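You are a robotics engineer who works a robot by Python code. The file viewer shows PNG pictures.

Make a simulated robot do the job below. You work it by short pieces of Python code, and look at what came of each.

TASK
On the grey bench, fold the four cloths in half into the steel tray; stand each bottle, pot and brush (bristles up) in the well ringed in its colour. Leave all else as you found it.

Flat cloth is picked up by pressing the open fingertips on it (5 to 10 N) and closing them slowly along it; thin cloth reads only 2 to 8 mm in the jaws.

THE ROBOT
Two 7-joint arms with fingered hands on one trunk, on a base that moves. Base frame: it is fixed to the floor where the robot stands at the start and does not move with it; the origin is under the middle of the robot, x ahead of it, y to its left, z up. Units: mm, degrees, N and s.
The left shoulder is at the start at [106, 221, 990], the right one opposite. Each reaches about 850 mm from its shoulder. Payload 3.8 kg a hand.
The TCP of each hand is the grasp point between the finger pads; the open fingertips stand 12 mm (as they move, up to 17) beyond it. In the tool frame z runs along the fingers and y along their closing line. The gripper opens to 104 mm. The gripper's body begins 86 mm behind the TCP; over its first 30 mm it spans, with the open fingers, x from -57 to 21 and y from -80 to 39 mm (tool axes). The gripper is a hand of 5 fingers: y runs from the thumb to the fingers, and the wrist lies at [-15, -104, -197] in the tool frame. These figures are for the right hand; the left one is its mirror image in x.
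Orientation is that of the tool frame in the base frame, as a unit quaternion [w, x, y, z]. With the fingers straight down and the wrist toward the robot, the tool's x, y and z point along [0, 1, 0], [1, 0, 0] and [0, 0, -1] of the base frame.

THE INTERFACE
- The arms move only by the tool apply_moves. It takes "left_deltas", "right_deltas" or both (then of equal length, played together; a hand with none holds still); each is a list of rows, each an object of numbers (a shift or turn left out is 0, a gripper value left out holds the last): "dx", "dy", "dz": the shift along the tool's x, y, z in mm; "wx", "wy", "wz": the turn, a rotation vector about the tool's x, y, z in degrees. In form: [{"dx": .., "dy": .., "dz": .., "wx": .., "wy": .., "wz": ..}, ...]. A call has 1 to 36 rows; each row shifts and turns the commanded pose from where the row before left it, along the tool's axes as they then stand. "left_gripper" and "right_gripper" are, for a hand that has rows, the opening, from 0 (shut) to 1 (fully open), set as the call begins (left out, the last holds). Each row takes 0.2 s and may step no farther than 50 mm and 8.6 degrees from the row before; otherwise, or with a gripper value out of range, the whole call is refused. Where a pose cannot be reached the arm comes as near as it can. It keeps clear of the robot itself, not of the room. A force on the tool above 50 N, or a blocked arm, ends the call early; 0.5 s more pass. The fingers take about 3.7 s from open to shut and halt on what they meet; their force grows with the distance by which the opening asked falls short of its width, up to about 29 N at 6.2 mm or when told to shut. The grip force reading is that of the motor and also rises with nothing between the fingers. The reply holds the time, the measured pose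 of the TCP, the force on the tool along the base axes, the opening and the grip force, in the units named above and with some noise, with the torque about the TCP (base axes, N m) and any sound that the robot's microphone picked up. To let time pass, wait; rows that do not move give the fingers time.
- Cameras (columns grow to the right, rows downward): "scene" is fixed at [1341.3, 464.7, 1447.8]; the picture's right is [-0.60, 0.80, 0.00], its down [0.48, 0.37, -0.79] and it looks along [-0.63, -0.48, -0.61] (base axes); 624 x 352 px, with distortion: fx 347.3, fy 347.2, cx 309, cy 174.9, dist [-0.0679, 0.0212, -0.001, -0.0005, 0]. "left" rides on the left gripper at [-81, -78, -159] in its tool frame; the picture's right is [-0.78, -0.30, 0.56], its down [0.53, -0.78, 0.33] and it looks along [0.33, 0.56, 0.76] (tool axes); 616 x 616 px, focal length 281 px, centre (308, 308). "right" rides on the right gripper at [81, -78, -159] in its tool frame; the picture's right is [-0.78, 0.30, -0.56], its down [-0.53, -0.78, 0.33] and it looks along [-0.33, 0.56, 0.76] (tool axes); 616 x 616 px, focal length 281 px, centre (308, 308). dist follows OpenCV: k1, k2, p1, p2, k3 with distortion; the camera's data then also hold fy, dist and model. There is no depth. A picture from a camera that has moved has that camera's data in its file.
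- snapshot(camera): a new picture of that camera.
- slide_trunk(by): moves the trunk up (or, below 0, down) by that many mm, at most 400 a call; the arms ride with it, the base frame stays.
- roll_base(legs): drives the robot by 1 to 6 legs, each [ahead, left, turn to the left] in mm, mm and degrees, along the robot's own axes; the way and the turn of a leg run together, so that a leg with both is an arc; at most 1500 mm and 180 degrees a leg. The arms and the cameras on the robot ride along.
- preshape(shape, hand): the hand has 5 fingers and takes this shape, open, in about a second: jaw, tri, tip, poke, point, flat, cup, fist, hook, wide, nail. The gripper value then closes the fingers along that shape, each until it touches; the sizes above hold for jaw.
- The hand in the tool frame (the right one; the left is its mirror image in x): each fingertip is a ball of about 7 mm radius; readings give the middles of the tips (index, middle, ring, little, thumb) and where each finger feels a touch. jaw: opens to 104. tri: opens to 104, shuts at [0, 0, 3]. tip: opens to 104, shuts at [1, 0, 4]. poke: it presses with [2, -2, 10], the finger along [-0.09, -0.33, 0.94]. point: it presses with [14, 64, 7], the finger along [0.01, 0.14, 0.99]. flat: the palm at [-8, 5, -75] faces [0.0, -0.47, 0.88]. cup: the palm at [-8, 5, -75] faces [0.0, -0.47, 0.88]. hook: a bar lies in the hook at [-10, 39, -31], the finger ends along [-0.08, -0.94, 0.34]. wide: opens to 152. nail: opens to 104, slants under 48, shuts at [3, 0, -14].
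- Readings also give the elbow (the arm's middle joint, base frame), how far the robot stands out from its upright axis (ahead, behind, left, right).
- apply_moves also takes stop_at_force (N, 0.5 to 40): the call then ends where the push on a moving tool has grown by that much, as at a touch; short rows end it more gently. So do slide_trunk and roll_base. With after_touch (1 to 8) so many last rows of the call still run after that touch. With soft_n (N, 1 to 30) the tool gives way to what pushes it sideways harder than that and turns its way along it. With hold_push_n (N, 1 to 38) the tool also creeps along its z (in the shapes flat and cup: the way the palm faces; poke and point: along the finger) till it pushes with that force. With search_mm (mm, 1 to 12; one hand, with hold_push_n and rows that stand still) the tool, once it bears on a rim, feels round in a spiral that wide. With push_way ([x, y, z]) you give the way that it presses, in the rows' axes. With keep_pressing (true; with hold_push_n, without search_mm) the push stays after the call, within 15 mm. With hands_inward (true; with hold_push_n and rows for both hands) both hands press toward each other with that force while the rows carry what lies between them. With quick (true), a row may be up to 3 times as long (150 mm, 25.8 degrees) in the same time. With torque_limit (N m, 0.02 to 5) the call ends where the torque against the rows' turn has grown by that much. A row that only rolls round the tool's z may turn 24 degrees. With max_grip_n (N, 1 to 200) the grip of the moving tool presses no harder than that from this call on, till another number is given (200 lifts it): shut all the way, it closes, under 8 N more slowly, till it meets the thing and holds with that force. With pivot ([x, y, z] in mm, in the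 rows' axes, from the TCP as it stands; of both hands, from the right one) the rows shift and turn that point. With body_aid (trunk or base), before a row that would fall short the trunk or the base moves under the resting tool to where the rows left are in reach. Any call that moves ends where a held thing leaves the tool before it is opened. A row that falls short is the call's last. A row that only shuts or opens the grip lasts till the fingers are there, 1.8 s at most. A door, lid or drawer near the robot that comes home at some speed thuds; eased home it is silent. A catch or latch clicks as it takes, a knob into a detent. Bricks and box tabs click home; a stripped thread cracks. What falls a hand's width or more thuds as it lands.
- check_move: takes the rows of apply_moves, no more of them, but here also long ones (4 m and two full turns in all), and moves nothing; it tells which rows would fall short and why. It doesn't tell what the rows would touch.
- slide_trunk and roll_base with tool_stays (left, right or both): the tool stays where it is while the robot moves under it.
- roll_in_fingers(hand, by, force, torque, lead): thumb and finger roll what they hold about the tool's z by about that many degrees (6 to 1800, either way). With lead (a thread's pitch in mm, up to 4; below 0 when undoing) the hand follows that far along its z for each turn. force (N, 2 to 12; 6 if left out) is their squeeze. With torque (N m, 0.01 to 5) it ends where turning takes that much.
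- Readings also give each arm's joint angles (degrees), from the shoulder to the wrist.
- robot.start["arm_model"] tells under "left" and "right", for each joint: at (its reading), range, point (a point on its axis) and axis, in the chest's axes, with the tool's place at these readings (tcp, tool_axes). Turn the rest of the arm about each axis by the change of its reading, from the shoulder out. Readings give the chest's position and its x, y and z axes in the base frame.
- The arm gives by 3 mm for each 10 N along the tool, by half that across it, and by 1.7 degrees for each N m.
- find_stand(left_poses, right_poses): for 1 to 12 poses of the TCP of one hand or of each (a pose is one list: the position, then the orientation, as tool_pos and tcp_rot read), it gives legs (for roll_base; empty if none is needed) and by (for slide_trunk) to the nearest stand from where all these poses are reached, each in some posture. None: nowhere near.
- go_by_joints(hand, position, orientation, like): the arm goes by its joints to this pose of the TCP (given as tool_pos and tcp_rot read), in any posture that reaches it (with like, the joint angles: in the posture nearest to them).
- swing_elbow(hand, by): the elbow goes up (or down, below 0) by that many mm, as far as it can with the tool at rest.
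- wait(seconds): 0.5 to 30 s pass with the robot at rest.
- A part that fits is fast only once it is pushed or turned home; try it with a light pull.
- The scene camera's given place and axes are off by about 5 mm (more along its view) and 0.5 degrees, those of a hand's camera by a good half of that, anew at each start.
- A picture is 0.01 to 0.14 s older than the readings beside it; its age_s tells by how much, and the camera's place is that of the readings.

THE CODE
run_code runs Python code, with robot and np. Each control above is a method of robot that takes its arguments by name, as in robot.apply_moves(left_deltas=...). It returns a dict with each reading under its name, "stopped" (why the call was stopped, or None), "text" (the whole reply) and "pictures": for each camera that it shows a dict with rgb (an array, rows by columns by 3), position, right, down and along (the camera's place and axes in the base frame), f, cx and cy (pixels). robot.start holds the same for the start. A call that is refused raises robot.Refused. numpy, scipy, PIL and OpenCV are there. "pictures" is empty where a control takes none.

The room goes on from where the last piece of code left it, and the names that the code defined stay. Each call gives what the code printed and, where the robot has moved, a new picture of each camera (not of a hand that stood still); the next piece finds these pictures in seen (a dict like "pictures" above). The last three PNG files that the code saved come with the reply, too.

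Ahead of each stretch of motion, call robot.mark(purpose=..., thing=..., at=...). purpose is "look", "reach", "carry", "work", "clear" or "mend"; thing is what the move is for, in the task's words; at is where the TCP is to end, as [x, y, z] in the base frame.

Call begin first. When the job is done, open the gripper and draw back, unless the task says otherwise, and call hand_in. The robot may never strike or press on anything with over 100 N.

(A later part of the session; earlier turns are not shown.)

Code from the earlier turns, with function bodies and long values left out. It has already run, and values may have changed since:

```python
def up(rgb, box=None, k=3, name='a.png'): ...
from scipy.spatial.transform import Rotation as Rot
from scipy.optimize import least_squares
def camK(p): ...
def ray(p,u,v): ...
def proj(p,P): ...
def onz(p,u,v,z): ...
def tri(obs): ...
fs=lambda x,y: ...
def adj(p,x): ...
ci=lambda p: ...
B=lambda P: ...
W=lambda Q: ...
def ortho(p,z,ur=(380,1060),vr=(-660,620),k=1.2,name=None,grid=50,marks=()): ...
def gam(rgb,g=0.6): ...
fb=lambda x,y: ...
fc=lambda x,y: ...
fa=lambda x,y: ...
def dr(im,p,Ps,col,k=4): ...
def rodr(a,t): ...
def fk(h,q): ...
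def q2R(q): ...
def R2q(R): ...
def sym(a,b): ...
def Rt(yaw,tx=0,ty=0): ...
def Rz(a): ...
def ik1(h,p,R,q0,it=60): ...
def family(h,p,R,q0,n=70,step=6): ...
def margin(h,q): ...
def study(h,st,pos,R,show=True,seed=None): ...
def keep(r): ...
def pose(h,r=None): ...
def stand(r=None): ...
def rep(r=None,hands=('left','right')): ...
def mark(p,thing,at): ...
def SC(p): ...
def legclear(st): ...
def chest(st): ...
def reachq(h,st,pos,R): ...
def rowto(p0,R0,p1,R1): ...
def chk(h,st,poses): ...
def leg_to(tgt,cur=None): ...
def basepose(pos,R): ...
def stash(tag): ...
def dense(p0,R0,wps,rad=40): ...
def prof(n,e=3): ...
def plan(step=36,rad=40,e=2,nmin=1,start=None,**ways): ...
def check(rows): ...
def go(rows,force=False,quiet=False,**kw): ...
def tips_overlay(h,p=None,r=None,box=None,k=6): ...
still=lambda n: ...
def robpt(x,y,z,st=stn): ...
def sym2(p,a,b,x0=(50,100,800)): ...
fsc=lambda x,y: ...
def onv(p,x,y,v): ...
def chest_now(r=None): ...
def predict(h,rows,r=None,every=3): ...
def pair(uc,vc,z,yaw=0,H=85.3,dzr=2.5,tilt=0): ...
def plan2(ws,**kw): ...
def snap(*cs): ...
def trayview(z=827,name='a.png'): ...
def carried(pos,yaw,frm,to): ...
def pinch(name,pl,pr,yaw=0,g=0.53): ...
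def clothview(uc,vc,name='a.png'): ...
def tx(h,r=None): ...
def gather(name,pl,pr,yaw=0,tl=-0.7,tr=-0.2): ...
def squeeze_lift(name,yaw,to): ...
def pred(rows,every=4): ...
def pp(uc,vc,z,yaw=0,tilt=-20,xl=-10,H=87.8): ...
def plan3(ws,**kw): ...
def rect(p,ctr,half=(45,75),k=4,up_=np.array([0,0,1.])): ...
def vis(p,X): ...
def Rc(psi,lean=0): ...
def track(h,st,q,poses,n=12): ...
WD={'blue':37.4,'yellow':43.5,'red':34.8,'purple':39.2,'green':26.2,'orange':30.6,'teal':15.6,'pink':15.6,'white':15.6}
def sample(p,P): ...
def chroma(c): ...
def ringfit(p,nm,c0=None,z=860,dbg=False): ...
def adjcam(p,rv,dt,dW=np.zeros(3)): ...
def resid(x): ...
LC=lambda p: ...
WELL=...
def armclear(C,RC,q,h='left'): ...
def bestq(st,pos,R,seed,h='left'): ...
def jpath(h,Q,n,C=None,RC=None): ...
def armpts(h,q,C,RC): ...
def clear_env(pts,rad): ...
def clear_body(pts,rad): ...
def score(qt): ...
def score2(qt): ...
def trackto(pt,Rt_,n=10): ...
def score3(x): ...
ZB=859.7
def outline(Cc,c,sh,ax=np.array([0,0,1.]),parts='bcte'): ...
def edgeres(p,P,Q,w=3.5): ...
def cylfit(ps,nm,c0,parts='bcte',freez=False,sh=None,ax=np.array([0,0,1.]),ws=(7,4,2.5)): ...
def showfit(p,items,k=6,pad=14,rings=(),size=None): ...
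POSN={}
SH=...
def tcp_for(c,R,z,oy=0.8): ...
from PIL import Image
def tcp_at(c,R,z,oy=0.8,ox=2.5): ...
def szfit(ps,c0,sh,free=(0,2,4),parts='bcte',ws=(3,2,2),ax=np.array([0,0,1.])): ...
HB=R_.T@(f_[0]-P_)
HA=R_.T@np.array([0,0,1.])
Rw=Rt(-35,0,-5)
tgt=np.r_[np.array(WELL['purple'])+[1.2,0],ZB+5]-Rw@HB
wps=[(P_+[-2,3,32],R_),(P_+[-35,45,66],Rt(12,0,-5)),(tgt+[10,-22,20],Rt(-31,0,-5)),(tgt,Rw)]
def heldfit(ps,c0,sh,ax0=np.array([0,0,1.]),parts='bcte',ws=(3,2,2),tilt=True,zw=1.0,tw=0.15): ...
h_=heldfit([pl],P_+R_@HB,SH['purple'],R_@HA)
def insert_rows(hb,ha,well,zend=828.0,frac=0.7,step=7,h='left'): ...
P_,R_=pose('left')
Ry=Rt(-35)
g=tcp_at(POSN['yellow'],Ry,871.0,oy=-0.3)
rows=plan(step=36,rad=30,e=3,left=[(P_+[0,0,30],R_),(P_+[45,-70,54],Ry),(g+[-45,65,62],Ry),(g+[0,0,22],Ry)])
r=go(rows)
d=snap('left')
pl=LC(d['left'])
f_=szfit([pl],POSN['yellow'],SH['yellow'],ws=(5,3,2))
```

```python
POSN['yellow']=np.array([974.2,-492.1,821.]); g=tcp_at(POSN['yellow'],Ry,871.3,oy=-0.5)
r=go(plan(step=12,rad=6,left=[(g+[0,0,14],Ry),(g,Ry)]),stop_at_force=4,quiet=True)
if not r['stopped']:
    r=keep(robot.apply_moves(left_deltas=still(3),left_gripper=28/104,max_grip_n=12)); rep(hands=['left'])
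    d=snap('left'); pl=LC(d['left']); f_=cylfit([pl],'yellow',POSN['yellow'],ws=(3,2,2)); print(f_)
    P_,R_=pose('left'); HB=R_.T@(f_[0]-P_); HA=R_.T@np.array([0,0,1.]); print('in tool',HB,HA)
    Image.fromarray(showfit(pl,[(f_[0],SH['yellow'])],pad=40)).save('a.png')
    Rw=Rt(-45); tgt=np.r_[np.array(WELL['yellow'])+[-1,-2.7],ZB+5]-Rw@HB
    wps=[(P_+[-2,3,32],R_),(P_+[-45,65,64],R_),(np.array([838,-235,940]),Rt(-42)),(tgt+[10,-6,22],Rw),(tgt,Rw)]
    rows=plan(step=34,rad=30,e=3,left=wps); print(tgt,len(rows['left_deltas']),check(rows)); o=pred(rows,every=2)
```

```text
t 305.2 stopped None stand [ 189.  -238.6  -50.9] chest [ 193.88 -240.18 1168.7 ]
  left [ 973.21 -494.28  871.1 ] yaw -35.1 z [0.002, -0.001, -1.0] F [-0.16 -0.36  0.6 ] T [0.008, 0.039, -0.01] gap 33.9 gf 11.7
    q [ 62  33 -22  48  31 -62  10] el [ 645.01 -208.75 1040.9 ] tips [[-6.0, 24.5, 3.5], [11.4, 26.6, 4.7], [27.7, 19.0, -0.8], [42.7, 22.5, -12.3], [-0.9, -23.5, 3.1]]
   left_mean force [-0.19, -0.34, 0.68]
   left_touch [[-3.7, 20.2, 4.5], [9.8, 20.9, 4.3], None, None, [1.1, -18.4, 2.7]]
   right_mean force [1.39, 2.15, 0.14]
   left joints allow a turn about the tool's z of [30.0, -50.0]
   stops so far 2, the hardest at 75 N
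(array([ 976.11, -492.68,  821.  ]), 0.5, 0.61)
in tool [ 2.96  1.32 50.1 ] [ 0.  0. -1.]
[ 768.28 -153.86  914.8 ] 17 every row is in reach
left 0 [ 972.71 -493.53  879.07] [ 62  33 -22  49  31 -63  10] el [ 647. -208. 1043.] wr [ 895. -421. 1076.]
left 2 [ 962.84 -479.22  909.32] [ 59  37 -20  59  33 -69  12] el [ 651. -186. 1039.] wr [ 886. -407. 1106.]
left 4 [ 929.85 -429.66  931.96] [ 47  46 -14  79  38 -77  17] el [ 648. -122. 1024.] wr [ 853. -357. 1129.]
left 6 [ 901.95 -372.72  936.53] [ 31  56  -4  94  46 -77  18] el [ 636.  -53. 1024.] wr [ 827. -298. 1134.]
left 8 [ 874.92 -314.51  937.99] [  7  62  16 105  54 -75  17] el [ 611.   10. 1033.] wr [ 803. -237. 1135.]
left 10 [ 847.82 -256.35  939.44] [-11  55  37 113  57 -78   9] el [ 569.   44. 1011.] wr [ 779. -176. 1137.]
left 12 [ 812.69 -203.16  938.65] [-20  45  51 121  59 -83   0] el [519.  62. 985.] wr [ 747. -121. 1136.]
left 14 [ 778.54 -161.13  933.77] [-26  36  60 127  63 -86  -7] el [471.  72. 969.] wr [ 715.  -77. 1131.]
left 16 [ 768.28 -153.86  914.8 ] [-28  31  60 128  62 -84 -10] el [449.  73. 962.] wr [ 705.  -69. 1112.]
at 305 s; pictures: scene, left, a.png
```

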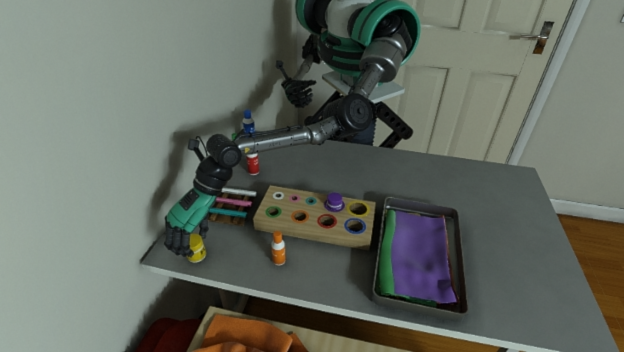

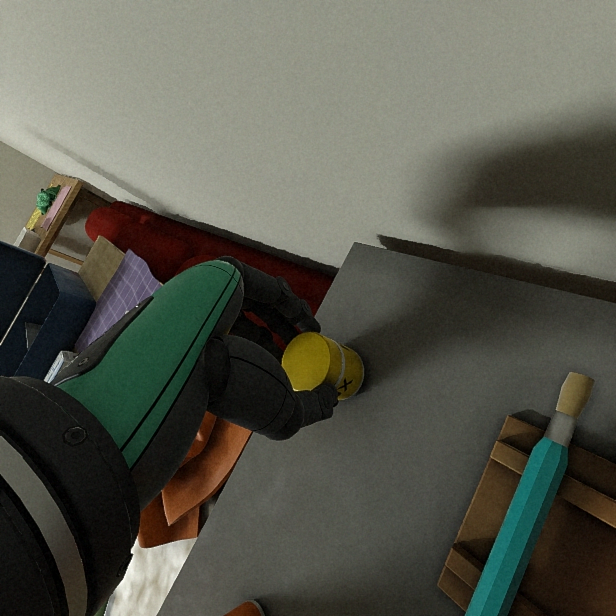

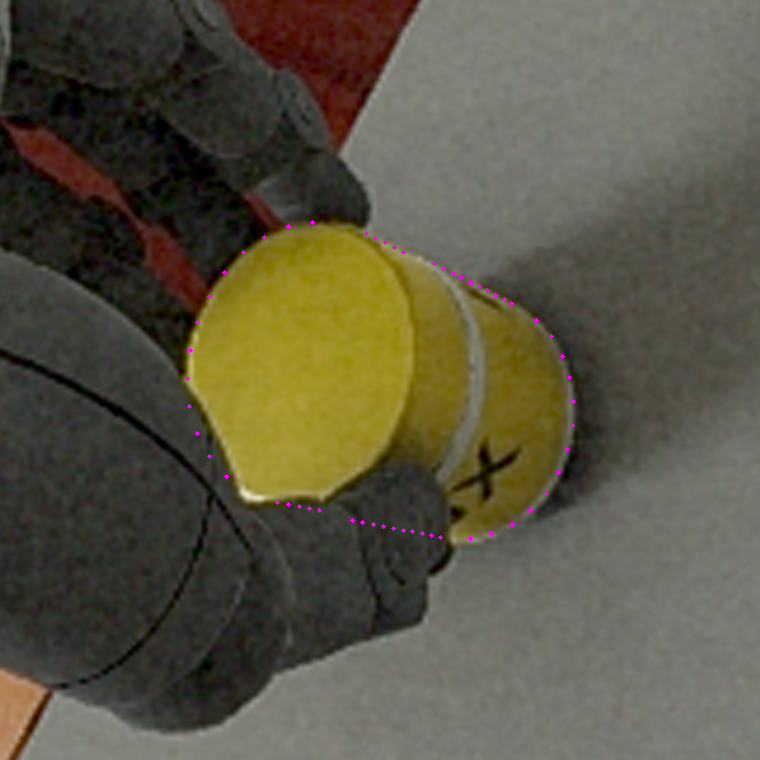

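```python
wps=[(P_+[-2,3,32],R_),(P_+[-45,65,64],R_),(np.array([842,-220,941]),Rt(-42)),(tgt+[12,-3,22],Rw),(tgt,Rw)]
rows=plan(step=34,rad=30,e=3,left=wps)
mark('carry','yellow pot',tgt-[0,0,33])
r=go(rows)
def look_well(nm,parts='bcte'):
    d=snap('left'); pl=LC(d['left']); P0,R0=pose('left'); offs=[]; own=None
    for k in WELL:
        f=ringfit(pl,k)
        if f is not None and f[2]>0.4: 
            print(' ',k,np.round(f[0]-WELL[k],2),'dr %.2f'%(f[1]-WD[k]/2-6.5),'share %.2f rms %.2f'%f[2:])
            if k==nm: own=f[0]
            if f[2]>0.85 and f[3]<0.25: offs.append(f[0]-WELL[k])
    h=heldfit([pl],P0+R0@HB,SH[nm],R0@HA,parts=parts); est=np.array(WELL[nm])+(np.median(offs,0) if offs else 0)
    print('expected',P0+R0@HB,np.round(R0@HA,3).tolist(),'seen',h[0],np.round(h[1],3).tolist(),h[2:],'well own',own,'by others',est)
    w=own if own is not None else est
    Image.fromarray(showfit(pl,[(h[0],SH[nm],h[1])],rings=[(w,WD[nm]/2+6.5)],pad=25)).save('a.png')
    return h,own,est,pl
h_,own,est,pl=look_well('yellow')
```

```text
t 309.2 stopped None stand [ 189.  -238.6  -50.9] chest [ 194.01 -240.13 1168.2 ]
  left [ 769.02 -153.09  915.5 ] yaw -45.1 z [-0.002, -0.002, -1.0] F [-0.16 -0.36  0.1 ] T [0.066, 0.06, -0.02] gap 34.2 gf 11.9
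    q [-24  30  60 128  60 -86 -11] el [450.91  61.68 950.9 ] tips [[-5.9, 24.7, 4.2], [11.4, 26.6, 4.7], [27.7, 19.0, -0.8], [42.7, 22.5, -12.3], [-0.9, -23.5, 3.1]]
   left_touch [[-3.7, 19.0, 4.1], [10.2, 21.1, 4.5], None, None, [0.9, -19.1, 2.5]]
   left joints allow a turn about the tool's z of [190.0, -70.0]
   stops so far 2, the hardest at 75 N
  white [-0.23 -3.42] dr 0.18 share 1.00 rms 0.19
  pink [-0.21 -2.96] dr 0.01 share 1.00 rms 0.18
  teal [-0.33 -2.9 ] dr -0.31 share 1.00 rms 0.10
  purple [-0.54 -2.79] dr -0.07 share 0.76 rms 0.29
  green [-0.2  -3.17] dr -0.04 share 1.00 rms 0.20
  orange [-0.53 -2.8 ] dr -0.14 share 1.00 rms 0.18
  red [-0.79 -2.78] dr -0.41 share 0.86 rms 0.30
expected [ 771.97 -152.06  865.39] [0.004, 0.001, 1.0] seen [ 771.17 -151.29  865.26] [0.04, -0.012, 0.999] (0.22, 0.76) well own None by others [ 772.07 -152.96]
at 309 s; pictures: scene, left, a.png
```

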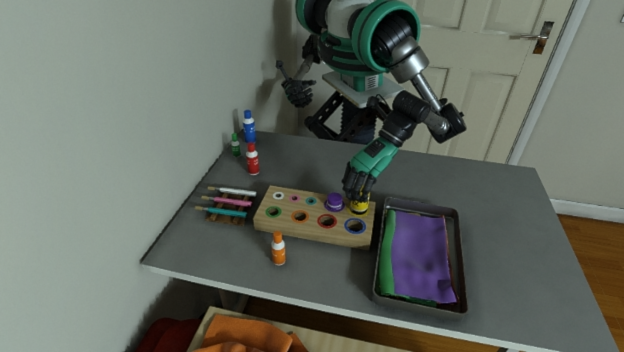

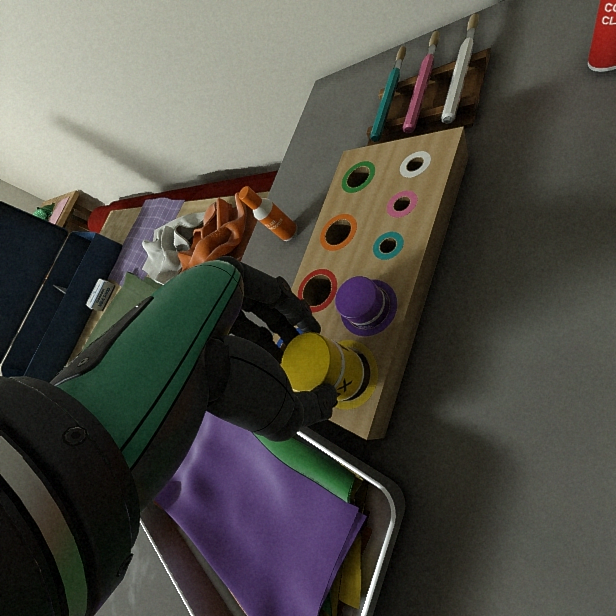

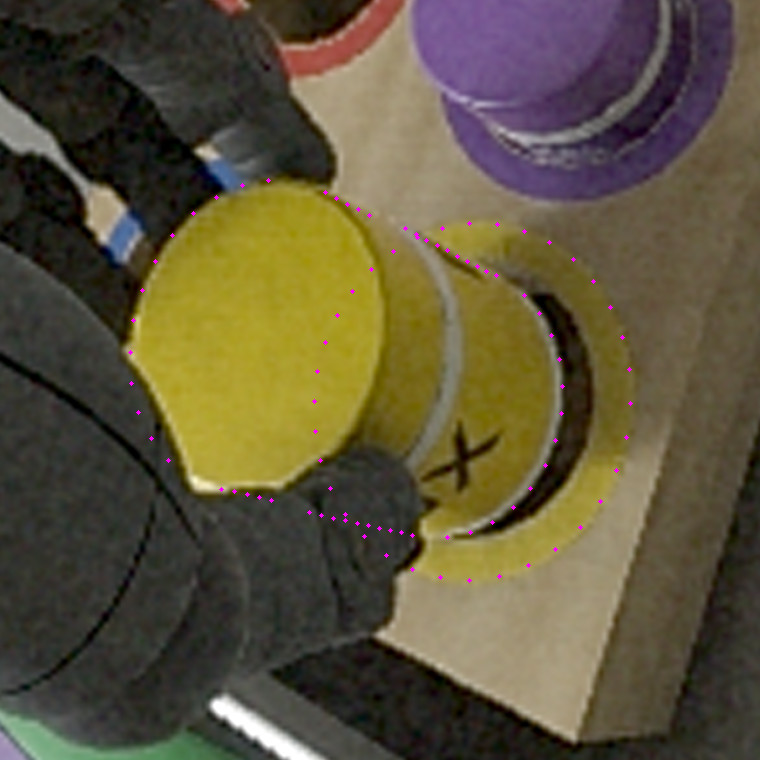

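```python
rows=insert_rows(np.array([771.4,-151.6,865.3]),h_[1],np.array([771.8,-152.8]),frac=0.3,step=5,zend=829)
r=go(rows,stop_at_force=3.5)
P_,R_=pose('left'); print('bottom z',(P_+R_@HB))
```

```text
t 311.8 stopped stopped in row 9 (left hand): the force on the tool changed by as much as was asked; the commanded pose now lies on the row's line, as far along as the tool got stand [ 189.  -238.6  -50.9] chest [ 193.66 -240.19 1168.2 ]
  left [ 768.17 -154.03  880.9 ] yaw -45.1 z [0.012, -0.008, -1.0] F [-0.12 -0.27  1.6 ] T [0.009, 0.051, -0.019] gap 34.2 gf 11.9
    q [-26  26  56 127  58 -81 -15] el [429.57  58.12 943.  ] tips [[-5.9, 24.7, 4.2], [11.4, 26.6, 4.7], [27.7, 19.0, -0.8], [42.7, 22.5, -12.3], [-0.9, -23.5, 3.1]]
   left_touch [[-4.5, 19.5, 3.7], [10.6, 21.4, 4.4], None, None, [1.4, -18.9, 2.7]]
   left joints allow a turn about the tool's z of [190.0, -80.0]
   stops so far 2, the hardest at 75 N
   stopped in row 9 (left hand) the force on the tool changed by as much as was asked; the commanded pose now lies on the row's line, as far along as the tool got
bottom z [ 771.78 -153.27  830.83]
at 312 s; pictures: scene, left
```

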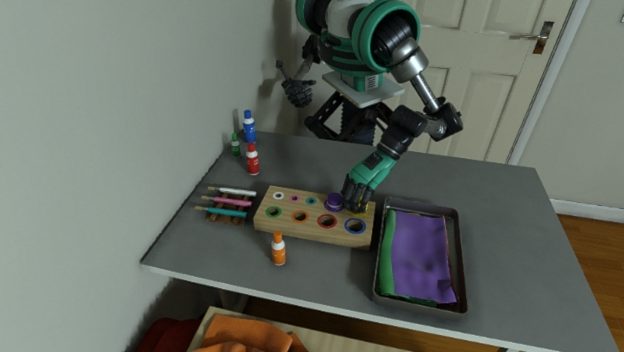

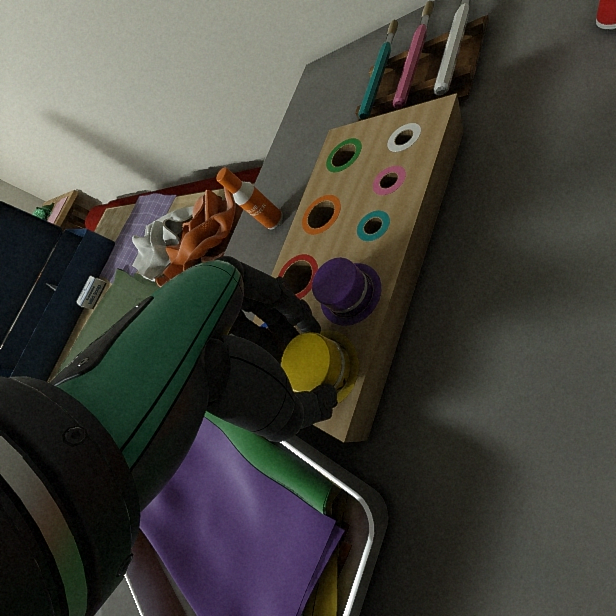

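```python
P_,R_=pose('left')
mark('clear','yellow pot',P_+[0,0,30])
r=keep(robot.apply_moves(left_deltas=still(2),left_gripper=52/104)); print(r['left_finger_gap'],r.get('left_touch'))
P_,R_=pose('left'); Ro=Rt(-40); g=tcp_at(POSN['orange'],Ro,902.5,oy=0.8)
rows=plan(step=34,rad=25,e=3,left=[(P_+[0,0,30],R_),(P_+[35,-25,52],R_),(g+[-22,20,36],Ro),(g+[0,0,27],Ro)])
mark('reach','orange bottle',g)
r=go(rows)
d=snap('left'); pl=LC(d['left']); f_=szfit([pl],POSN['orange'],SH['orange'],ws=(5,3,2)); print(f_,cylfit([pl],'orange',f_[0],ws=(3,2,2)))
Image.fromarray(showfit(pl,[(f_[0],f_[1])],pad=40)).save('a.png')
```

```text
51.6 None
t 315.9 stopped None stand [ 189.  -238.5  -50.9] chest [ 194.02 -240.36 1168.2 ]
  left [ 941.45 -307.33  929.4 ] yaw -40.0 z [-0.0, 0.002, -1.0] F [-0.4  -0.15  0.4 ] T [-0.006, 0.054, -0.02] gap 51.6 gf 0.2
    q [ 23  61   5  87  55 -72   5] el [ 631.06  -22.68 1035.9 ] tips [[-4.7, 33.0, 3.9], [11.4, 32.7, 4.0], [28.3, 34.0, -0.4], [42.7, 34.7, -12.6], [0.2, -33.4, 3.0]]
   left joints allow a turn about the tool's z of [70.0, -140.0]
   stops so far 2, the hardest at 75 N
(array([ 940.43, -306.  ,  821.  ]), (np.float64(12.8), np.float64(58.0), np.float64(7.9), np.float64(68.0), np.float64(92.6)), 0.3, 0.78) (array([ 941.56, -305.78,  821.  ]), 0.5, 0.79)
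at 316 s; pictures: scene, left, a.png
```

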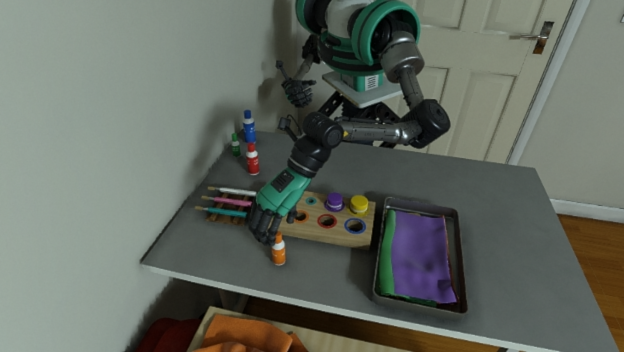

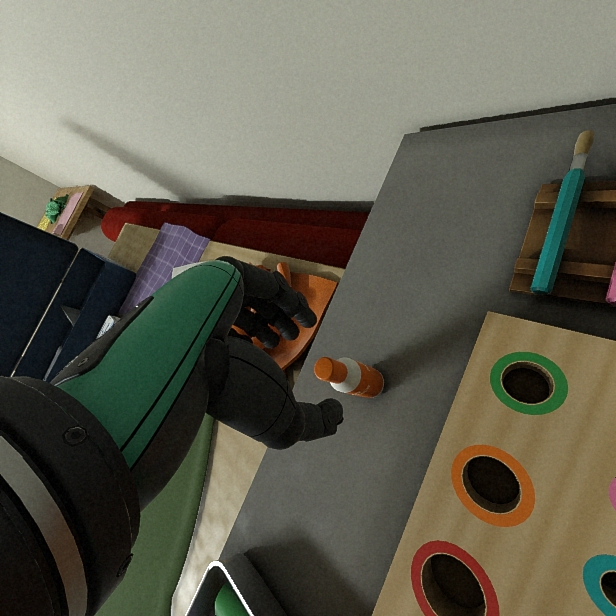

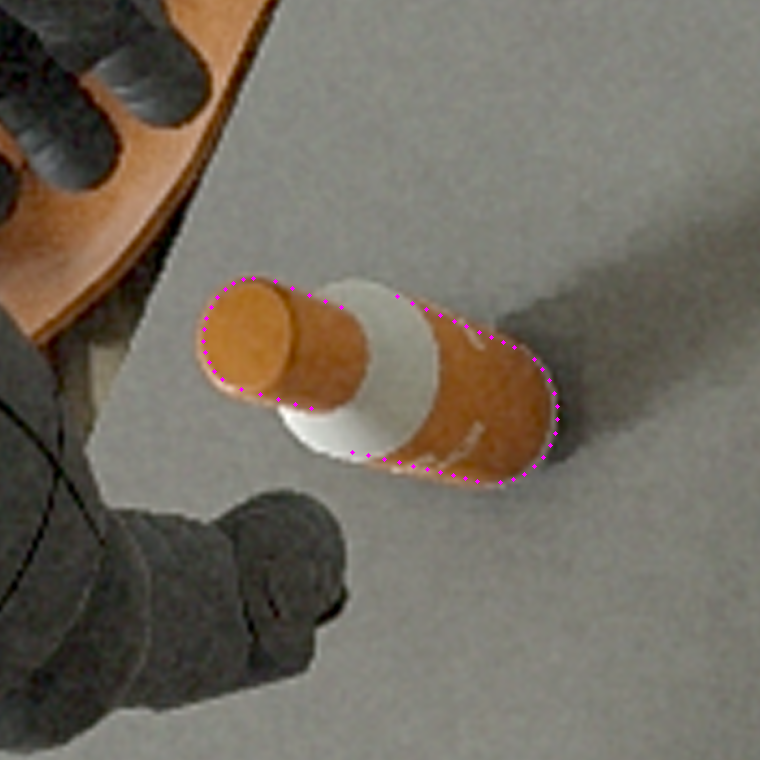

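```python
POSN['orange']=np.array([941.3,-305.7,821.]); g=tcp_at(POSN['orange'],Ro,903,oy=0.8)
SH['orange']=(13.9,58,8.3,68,91.0)
r=go(plan(step=12,rad=6,left=[(g+[0,0,18],Ro),(g,Ro)]),stop_at_force=4,quiet=True,left_gripper=27/104)
def grab(nm,ask=0,n=3,f=12):
    global HB,HA,P_,R_
    r=keep(robot.apply_moves(left_deltas=still(n),left_gripper=ask/104,max_grip_n=f)); rep(hands=['left'])
    d=snap('left'); pl=LC(d['left']); f_=heldfit([pl],POSN[nm],SH[nm]); print(f_[0],np.round(f_[1],3).tolist(),f_[2:])
    P_,R_=pose('left'); HB=R_.T@(f_[0]-P_); HA=R_.T@f_[1]; print('in tool',HB,HA)
    Image.fromarray(showfit(pl,[(f_[0],SH[nm],f_[1])],pad=40)).save('a.png')
if not r['stopped']: grab('orange',ask=4)
```

```text
t 319.0 stopped None stand [ 189.  -238.6  -50.9] chest [ 193.97 -240.22 1168.2 ]
  left [ 939.43 -307.19  902.8 ] yaw -40.0 z [0.002, 0.002, -1.0] F [-0.07 -0.41  0.7 ] T [0.077, 0.051, -0.01] gap 9.0 gf 8.9
    q [ 20  59   6  87  54 -69   5] el [ 624.98  -19.62 1026.  ] tips [[-6.2, 8.1, 3.5], [11.8, 13.2, 5.0], [27.8, 5.0, 0.6], [43.2, 5.7, -12.3], [0.0, -12.1, 2.3]]
   left_mean force [-0.03, -0.42, 0.7]
   left_touch [[-2.0, 5.7, 4.3], [9.2, 9.0, 3.7], None, None, [2.2, -6.8, 2.5]]
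   right_mean force [1.34, 2.05, 0.14]
   left joints allow a turn about the tool's z of [70.0, -100.0]
   stops so far 2, the hardest at 75 N
[ 939.31 -303.49  820.88] [0.038, -0.013, 0.999] (0.33, 0.77)
in tool [ 2.52 -2.44 81.93] [ 0.02  0.04 -1.  ]
at 319 s; pictures: scene, left, a.png
```

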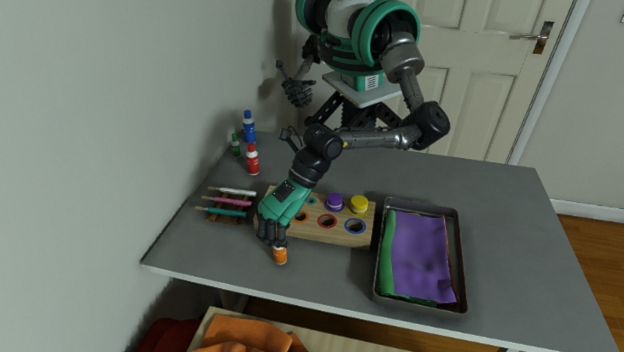

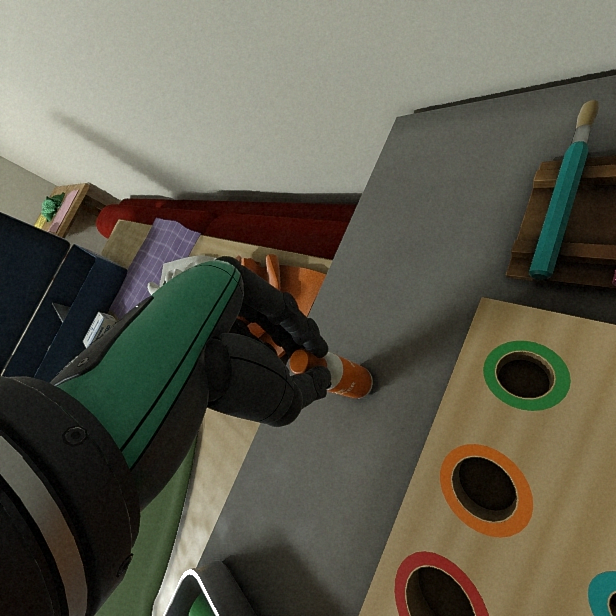

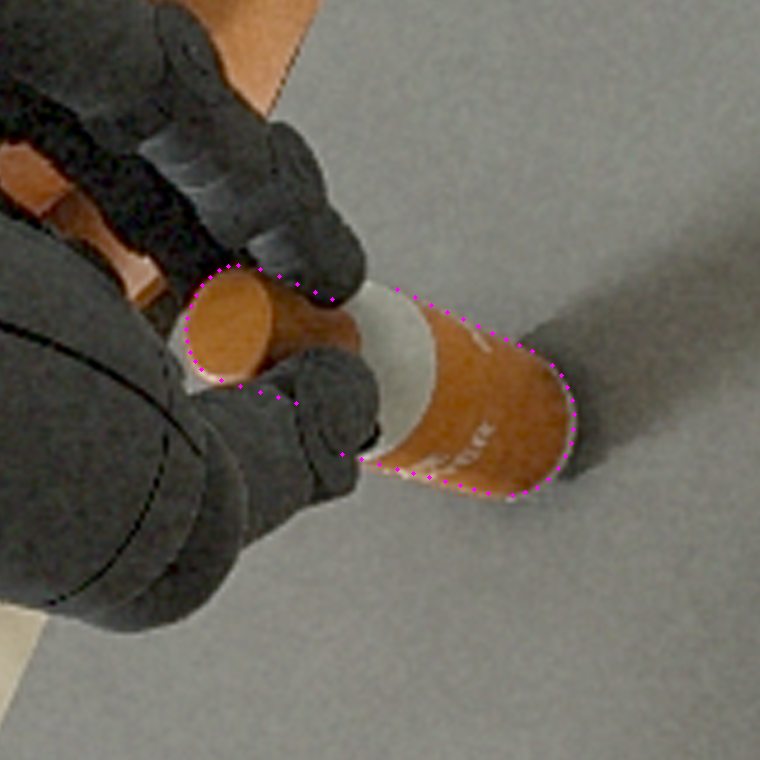

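```python
def upright(R,frac=0.7):
    return Rot.from_rotvec(np.cross(R@HA,[0,0,1.])*frac).as_matrix()@R
Rw=upright(Rt(-40),0.5); tgt=np.r_[np.array(WELL['orange'])+[-0.3,-1.2],ZB+5]-Rw@HB
wps=[(P_+[0,0,40],R_),(P_+[-45,9,58],Rw),(tgt+[8,-2,13],Rw),(tgt,Rw)]
rows=plan(step=26,rad=22,e=3,left=wps)
for p_,*_ in pred(rows,every=0)['left']: print(p_+Rw@HB)
mark('carry','orange bottle',tgt-[0,0,34])
r=go(rows)
h_,own,est,pl=look_well('orange')
```

```text
[ 940.81 -304.12  826.63]
[ 940.81 -304.12  838.16]
[ 938.39 -303.64  853.77]
[ 924.64 -300.89  867.27]
[ 903.5  -296.77  874.94]
[ 881.45 -293.05  878.32]
[ 858.69 -289.68  878.09]
[ 842.09 -287.19  876.84]
[ 834.7  -285.65  869.57]
[ 831.7 -284.9  864.7]
t 321.5 stopped None stand [ 189.  -238.6  -50.9] chest [ 193.97 -240.22 1168.2 ]
  left [ 829.73 -287.82  946.8 ] yaw -40.1 z [0.018, -0.006, -1.0] F [-0.11 -0.5  -0.3 ] T [0.048, 0.06, -0.029] gap 7.0 gf 8.2
    q [ -4  53  31 117  51 -82  15] el [574.41  26.9  999.  ] tips [[-6.8, 6.5, 3.5], [11.8, 13.2, 5.0], [27.7, 2.6, 1.7], [42.6, 4.9, -11.8], [-0.4, -13.3, 2.6]]
   left_touch [[-1.5, 5.3, 4.2], [9.0, 8.5, 3.8], None, None, [2.0, -7.5, 2.7]]
   left joints allow a turn about the tool's z of [190.0, -70.0]
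   stops so far 2, the hardest at 75 N
  white [-1.72 -1.1 ] dr -0.08 share 1.00 rms 0.09
  pink [-1.52 -1.42] dr -0.13 share 1.00 rms 0.11
  teal [-1.37 -1.85] dr -0.38 share 1.00 rms 0.06
  purple [-1.22 -2.28] dr -0.08 share 0.82 rms 0.32
  green [-2.05 -1.15] dr -0.17 share 1.00 rms 0.12
  orange [-1.72 -1.69] dr -0.24 share 0.88 rms 0.40
  red [-2.03 -2.51] dr -0.53 share 1.00 rms 0.11
expected [ 830.95 -284.82  864.86] [0.022, -0.004, 1.0] seen [ 830.16 -284.28  864.73] [0.025, -0.007, 1.0] (0.12, 0.82) well own [ 830.28 -285.39] by others [ 830.28 -285.12]
at 321 s; pictures: scene, left, a.png
```

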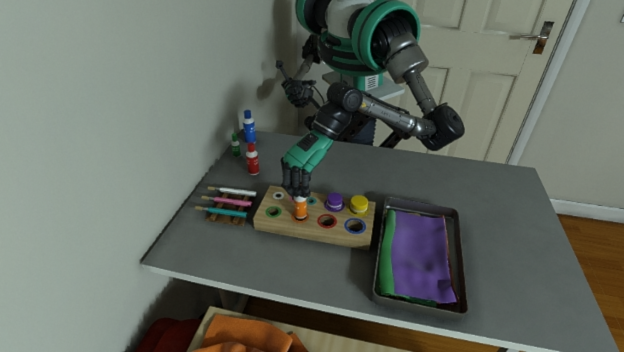

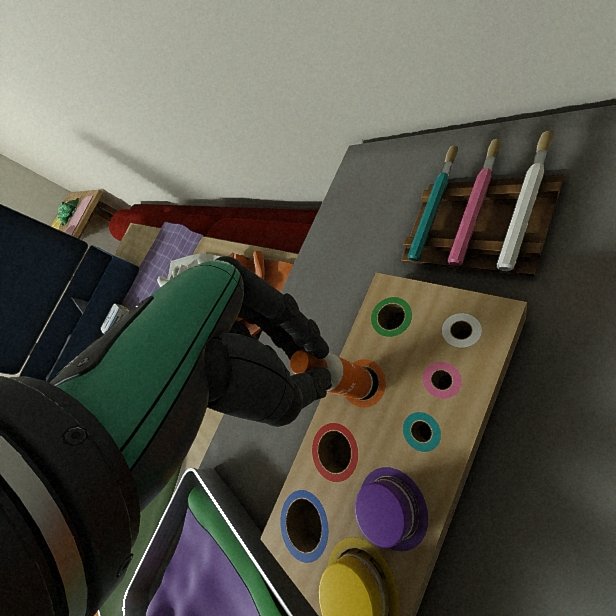

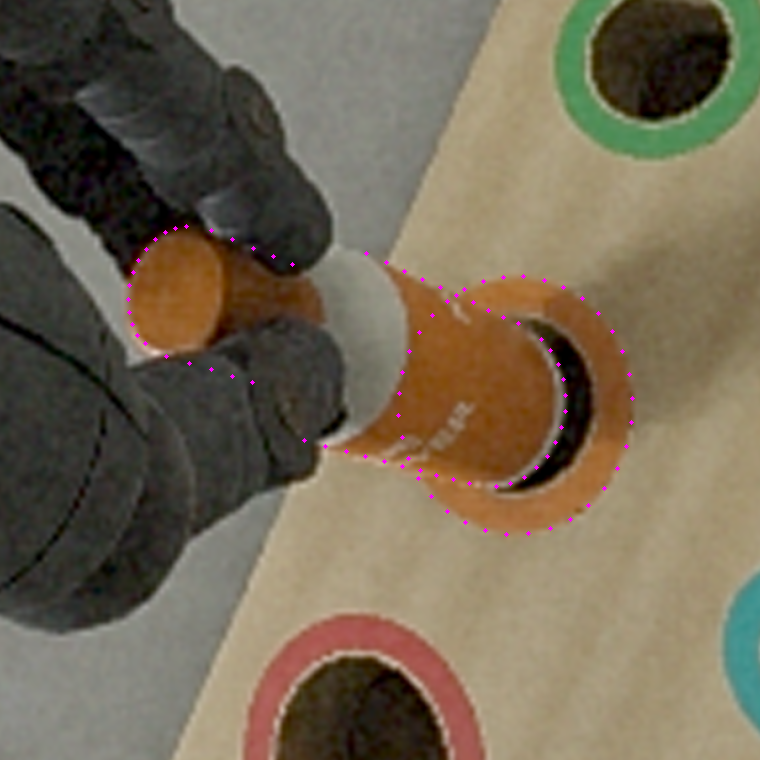

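```python
rows=insert_rows(h_[0],h_[1],np.array([830.3,-285.35]),frac=0.5,step=5,zend=828.5)
r=go(rows,stop_at_force=3.0)
P_,R_=pose('left'); print('bottom z',(P_+R_@HB))
qn=np.array(r['left_joint angles'])
C,RC=chest_now()
for nm,c,z in (('red',(647.5,-472.5),912),('blue',(491.5,-539.5),927),('green',(579,-556),893)):
    for yaw,tx,ty in ((-35,0,0),(-45,0,0),(-55,0,0),(-70,0,0),(-85,0,0),(-50,0,-6),(-70,0,-6)):
        R=Rt(yaw,tx,ty); g=tcp_at(c,R,z); q=qn.copy()
        for t in np.linspace(0,1,15)[1:]:
            q,ok=ik1('left',RC.T@(P_+(g-P_)*t-C),RC.T@R_@Rot.from_rotvec(Rot.from_matrix(R_.T@R).as_rotvec()*t).as_matrix(),q,30)
        pts,rad,_,_=armpts('left',q,C,RC)
        print(nm,yaw,ty,ok,np.round(q).astype(int),'margin %.0f'%margin('left',q),'el',np.round(pts[9]),'cam',np.round(g+R@[-81,-78,-159]),'hand min v %.0f'%min((g+R@np.array([x,y,0]))[1] for x in(-21,57) for y in(-45,45)),'clear',np.round(armclear(C,RC,q,'left')[0]))
```

```text
t 324.1 stopped stopped in row 9 (left hand): the force on the tool changed by as much as was asked; the commanded pose now lies on the row's line, as far along as the tool got stand [ 189.  -238.6  -50.9] chest [ 193.79 -240.14 1168.3 ]
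  left [ 829.21 -289.23  914.2 ] yaw -40.1 z [0.032, -0.013, -0.999] F [-0.53 -0.2   0.4 ] T [0.02, 0.069, -0.038] gap 7.5 gf 10.2
    q [ -8  51  29 117  48 -77  15] el [560.91  30.78 988.9 ] tips [[-6.3, 6.4, 4.6], [11.1, 12.7, 4.1], [27.7, 2.6, 1.7], [42.6, 4.9, -11.8], [-0.4, -13.3, 2.6]]
   left_touch [[-2.5, 5.0, 4.3], [9.7, 7.9, 4.1], None, None, [1.9, -7.4, 3.8]]
   left joints allow a turn about the tool's z of [190.0, -70.0]
   stops so far 2, the hardest at 75 N
   stopped in row 9 (left hand) the force on the tool changed by as much as was asked; the commanded pose now lies on the row's line, as far along as the tool got
bottom z [ 831.56 -286.81  832.27]
red -35 0 True [  29   38  -25  128   19 -101   52] margin 14 el [ 594. -113.  953.] cam [ 535. -496. 1071.] hand min v -517 clear 60.0
red -45 0 True [ 27  41 -22 128  25 -95  44] margin 16 el [598. -97. 959.] cam [ 533. -476. 1071.] hand min v -520 clear 66.0
red -55 0 True [ 25  44 -19 128  33 -89  35] margin 16 el [601. -83. 965.] cam [ 534. -456. 1071.] hand min v -522 clear 72.0
red -70 0 True [ 24  47 -16 126  45 -82  19] margin 18 el [607. -69. 976.] cam [ 542. -427. 1071.] hand min v -522 clear 83.0
red -85 0 True [ 25  49 -15 122  57 -78   2] margin 22 el [613. -64. 985.] cam [ 557. -401. 1071.] hand min v -519 clear 92.0
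red -50 -6 True [ 22  43 -16 128  34 -88  39] margin 16 el [594. -76. 959.] cam [ 546. -455. 1079.] hand min v -521 clear 66.0
red -70 -6 True [ 22  47 -13 124  51 -80  18] margin 20 el [603. -64. 973.] cam [ 558. -421. 1079.] hand min v -522 clear 80.0
blue -35 0 True [  42   16  -50  125    4 -119   65] margin -4 el [ 549. -234.  939.] cam [ 379. -563. 1086.] hand min v -584 clear 46.0
blue -45 0 True [  41   19  -48  127    9 -113   58] margin 2 el [ 558. -218.  939.] cam [ 377. -543. 1086.] hand min v -587 clear 46.0
blue -55 0 True [  40   22  -46  129   15 -107   50] margin 8 el [ 567. -203.  941.] cam [ 378. -523. 1086.] hand min v -589 clear 48.0
blue -70 0 True [ 38  27 -42 130  25 -99  38] margin 14 el [ 579. -184.  945.] cam [ 386. -494. 1086.] hand min v -589 clear 52.0
blue -85 0 True [ 38  30 -39 129  36 -92  24] margin 15 el [ 590. -170.  952.] cam [ 401. -468. 1086.] hand min v -586 clear 59.0
blue -50 -6 True [  37   23  -43  131   15 -105   55] margin 10 el [ 562. -192.  934.] cam [ 390. -522. 1094.] hand min v -588 clear 41.0
blue -70 -6 True [ 36  28 -38 130  30 -95  38] margin 14 el [ 579. -169.  942.] cam [ 402. -488. 1094.] hand min v -589 clear 49.0
green -35 0 True [  38   22  -40  117    7 -105   57] margin 10 el [ 564. -201.  938.] cam [ 467. -579. 1052.] hand min v -601 clear 45.0
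green -45 0 True [ 37  25 -38 118  12 -99  49] margin 16 el [ 571. -186.  939.] cam [ 464. -559. 1052.] hand min v -604 clear 46.0
green -55 0 True [ 36  28 -36 119  19 -94  40] margin 21 el [ 578. -173.  942.] cam [ 465. -539. 1052.] hand min v -606 clear 49.0
green -70 0 True [ 35  31 -34 119  29 -86  26] margin 25 el [ 588. -158.  948.] cam [ 474. -511. 1052.] hand min v -606 clear 55.0
green -85 0 True [ 36  34 -32 116  42 -81  11] margin 28 el [ 597. -150.  956.] cam [ 489. -485. 1052.] hand min v -602 clear 63.0
green -50 -6 True [ 33  28 -33 120  19 -92  46] margin 23 el [ 572. -164.  936.] cam [ 478. -538. 1060.] hand min v -605 clear 43.0
green -70 -6 True [ 33  32 -30 118  35 -83  26] margin 26 el [ 587. -149.  946.] cam [ 490. -505. 1060.] hand min v -605 clear 53.0
at 324 s; pictures: scene, left
```

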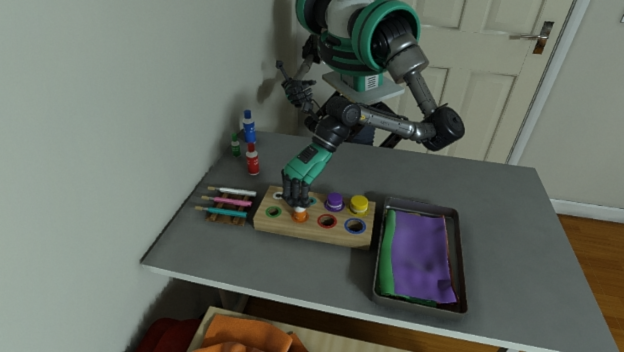

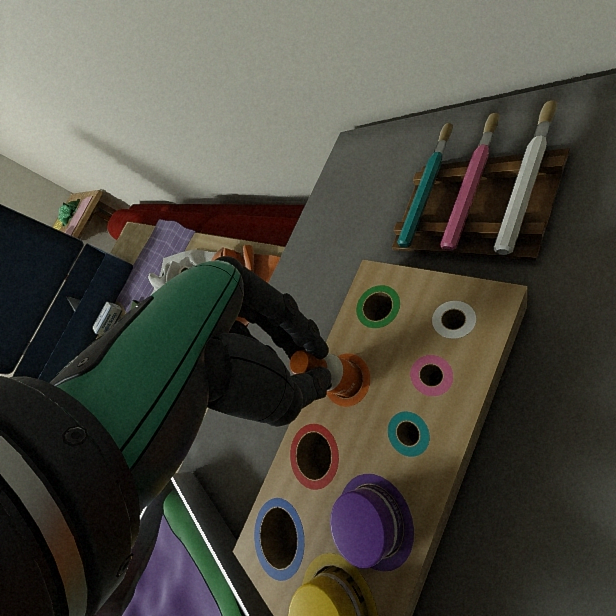

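```python
mark('clear','orange bottle',P_+[0,0,30])
r=keep(robot.apply_moves(left_deltas=still(2),left_gripper=32/104)); print(r['left_finger_gap'],r.get('left_touch'))
POSN['red']=np.array([647.5,-472.5,821.])
P_,R_=pose('left'); Rr=Rt(-55); g=tcp_at(POSN['red'],Rr,912.5,oy=0.8)
rows=plan(step=34,rad=25,e=3,left=[(P_+[0,0,32],R_),(P_+[-35,-35,42],Rt(-43)),(g+[25,25,38],Rr),(g+[0,0,27],Rr)])
mark('reach','red bottle',g)
r=go(rows)
d=snap('left'); pl=LC(d['left']); f_=szfit([pl],POSN['red'],SH['red'],ws=(5,3,2)); print(f_,cylfit([pl],'red',f_[0],ws=(3,2,2)))
Image.fromarray(showfit(pl,[(f_[0],f_[1])],pad=40)).save('a.png')
```

```text
31.9 None
t 328.4 stopped None stand [ 189.  -238.6  -50.9] chest [ 193.84 -240.27 1168.3 ]
  left [ 645.09 -473.99  938.9 ] yaw -54.8 z [-0.001, 0.006, -1.0] F [-0.35 -0.28  0.2 ] T [0.032, 0.074, -0.03] gap 32.2 gf 0.0
    q [ 32  47 -22 128  38 -92  38] el [621.47 -88.42 987.8 ] tips [[-6.0, 23.2, 3.8], [11.0, 22.9, 3.6], [27.2, 24.2, 1.9], [43.2, 25.8, -11.9], [0.1, -24.0, 2.9]]
   left joints allow a turn about the tool's z of [210.0, -120.0]
   stops so far 2, the hardest at 75 N
(array([ 645.96, -472.76,  821.  ]), (np.float64(15.6), np.float64(68.0), np.float64(9.3), np.float64(78.0), np.float64(99.7)), 0.21, 0.76) (array([ 645.93, -472.72,  821.  ]), 0.33, 0.79)
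at 328 s; pictures: scene, left, a.png
```

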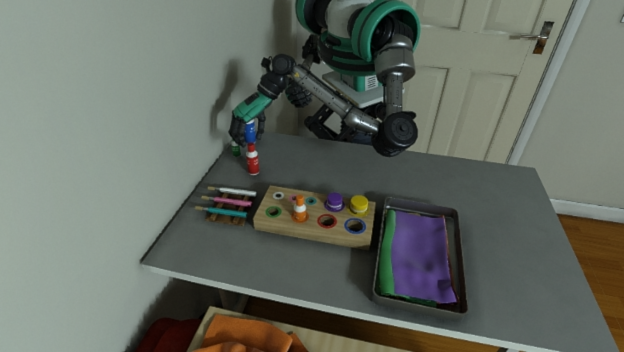

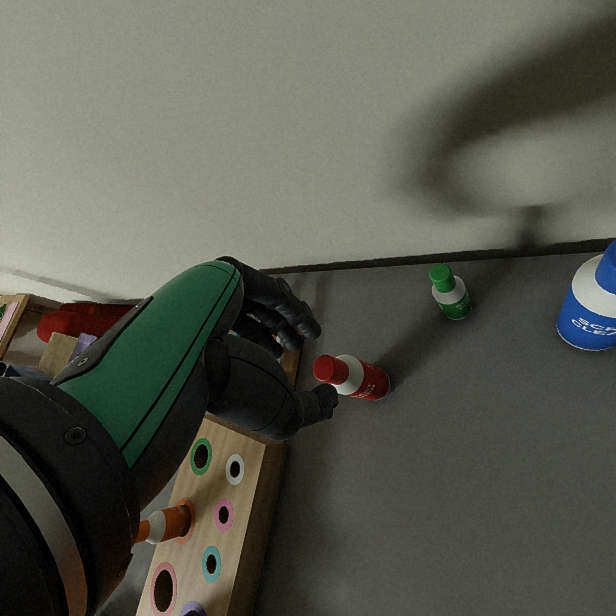

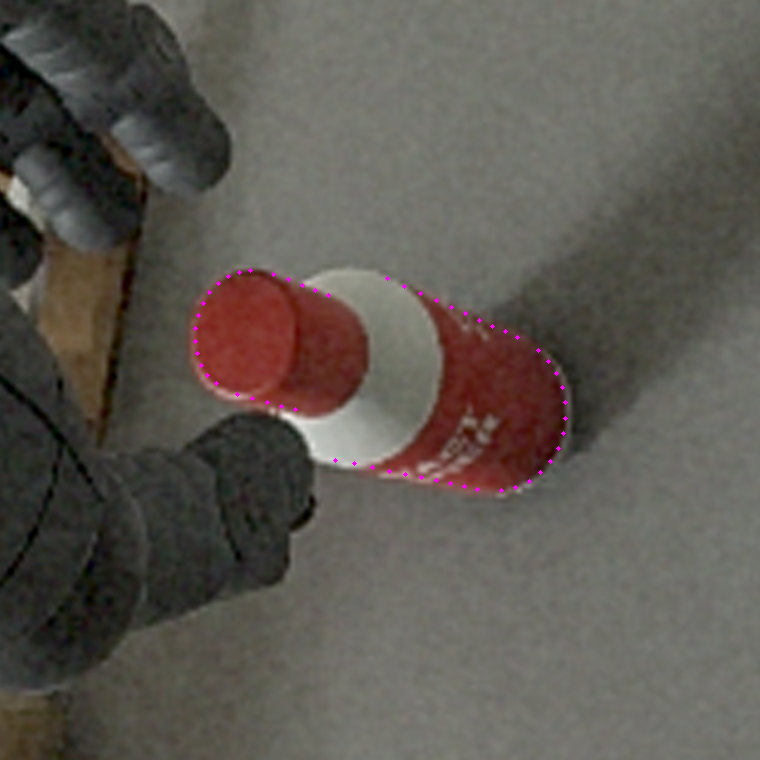

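```python
POSN['red']=np.array([645.8,-472.5,821.]); SH['red']=(16.0,68,9.5,78,100.3); g=tcp_at(POSN['red'],Rr,912.3,oy=0.4)
for nm,c0 in (('green',(579,-556,821)),('blue',(491.5,-539.5,821))): print(nm,cylfit([pl],nm,c0,ws=(4,3,2),parts='bcte' if nm=='green' else 'be'))
r=go(plan(step=12,rad=6,left=[(g+[0,0,18],Rr),(g,Rr)]),stop_at_force=4,quiet=True,left_gripper=28/104)
if not r['stopped']:
    grab('red',ask=4)
    Rw=upright(Rt(-45),0.5); tgt=np.r_[np.array(WELL['red'])+[-1.5,-2.3],ZB+5]-Rw@HB
    wps=[(P_+[0,0,40],R_),(P_+[40,65,76],R_),(np.array([772,-275,991]),Rw),(tgt+[-12,-10,26],Rw),(tgt,Rw)]
    rows=plan(step=32,rad=25,e=3,left=wps); print(check(rows))
    for p_,q_,el,_ in pred(rows,every=0)['left']:
        b=p_+Rw@HB; print(b,np.round(q_).astype(int),'orange %.0f purple %.0f'%(np.hypot(*(b[:2]-[831,-285]))-30,np.hypot(*(b[:2]-[771,-212]))-34.5))
```

```text
green (array([ 577.3 , -554.14,  821.  ]), 0.52, 0.67)
blue (array([ 490.65, -539.9 ,  821.  ]), 0.3, 0.96)
t 331.9 stopped None stand [ 189.  -238.6  -50.9] chest [ 193.88 -240.18 1168.3 ]
  left [ 643.34 -473.97  912.8 ] yaw -54.8 z [0.002, -0.004, -1.0] F [-0.31 -0.19  0.4 ] T [0.018, 0.071, -0.03] gap 13.3 gf 8.6
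    q [ 28  48 -23 128  35 -87  39] el [613.58 -76.22 982.  ] tips [[-6.2, 11.0, 3.0], [10.8, 13.8, 4.2], [28.6, 7.8, 1.1], [41.7, 10.1, -11.9], [-0.8, -14.3, 1.9]]
   left_mean force [-0.13, -0.32, 0.5]
   left_touch [[-2.1, 6.7, 3.2], [9.0, 9.0, 4.0], None, None, [0.8, -9.3, 2.9]]
   right_mean force [1.23, 2.04, 0.12]
   left joints allow a turn about the tool's z of [220.0, -40.0]
   stops so far 2, the hardest at 75 N
[ 646.26 -472.86  820.95] [0.016, 0.013, 1.0] (0.19, 0.85)
in tool [ 3.05  0.36 91.85] [ 0.02  0.   -1.  ]
every row is in reach
[ 646.5  -471.54  828.84] [ 29  48 -23 128  35 -88  39] orange 232 purple 253
[ 646.58 -471.41  844.45] [ 31  47 -22 129  37 -91  38] orange 232 purple 253
[ 650.86 -464.45  862.83] [ 32  48 -20 130  40 -93  38] orange 224 purple 245
[ 664.77 -441.85  877.43] [ 29  53 -14 131  45 -92  36] orange 199 purple 219
[ 679.75 -417.58  890.37] [ 24  57  -6 132  51 -91  34] orange 171 purple 190
[ 695.93 -392.33  896.95] [ 17  60   4 133  55 -89  32] orange 143 purple 161
[ 713.21 -366.17  897.65] [  8  61  15 133  56 -88  29] orange 113 purple 130
[ 730.55 -339.98  898.08] [  1  59  24 132  57 -89  25] orange 85 purple 100
[ 747.88 -313.78  898.51] [ -4  56  31 131  57 -90  21] orange 58 purple 70
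[ 765.3  -287.65  898.86] [ -6  53  37 130  57 -91  17] orange 36 purple 41
[ 784.84 -263.45  897.13] [ -8  51  42 127  58 -92  12] orange 21 purple 19
[ 806.83 -241.45  893.01] [ -9  50  45 123  59 -91   6] orange 20 purple 12
[ 821.02 -227.99  884.06] [-10  49  46 120  59 -89   3] orange 28 purple 18
[ 827.59 -222.39  871.43] [-10  48  46 118  58 -88   0] orange 33 purple 23
[ 830.7 -219.8  864.7] [-11  47  46 118  58 -87  -1] orange 35 purple 26
at 332 s; pictures: scene, left, a.png
```

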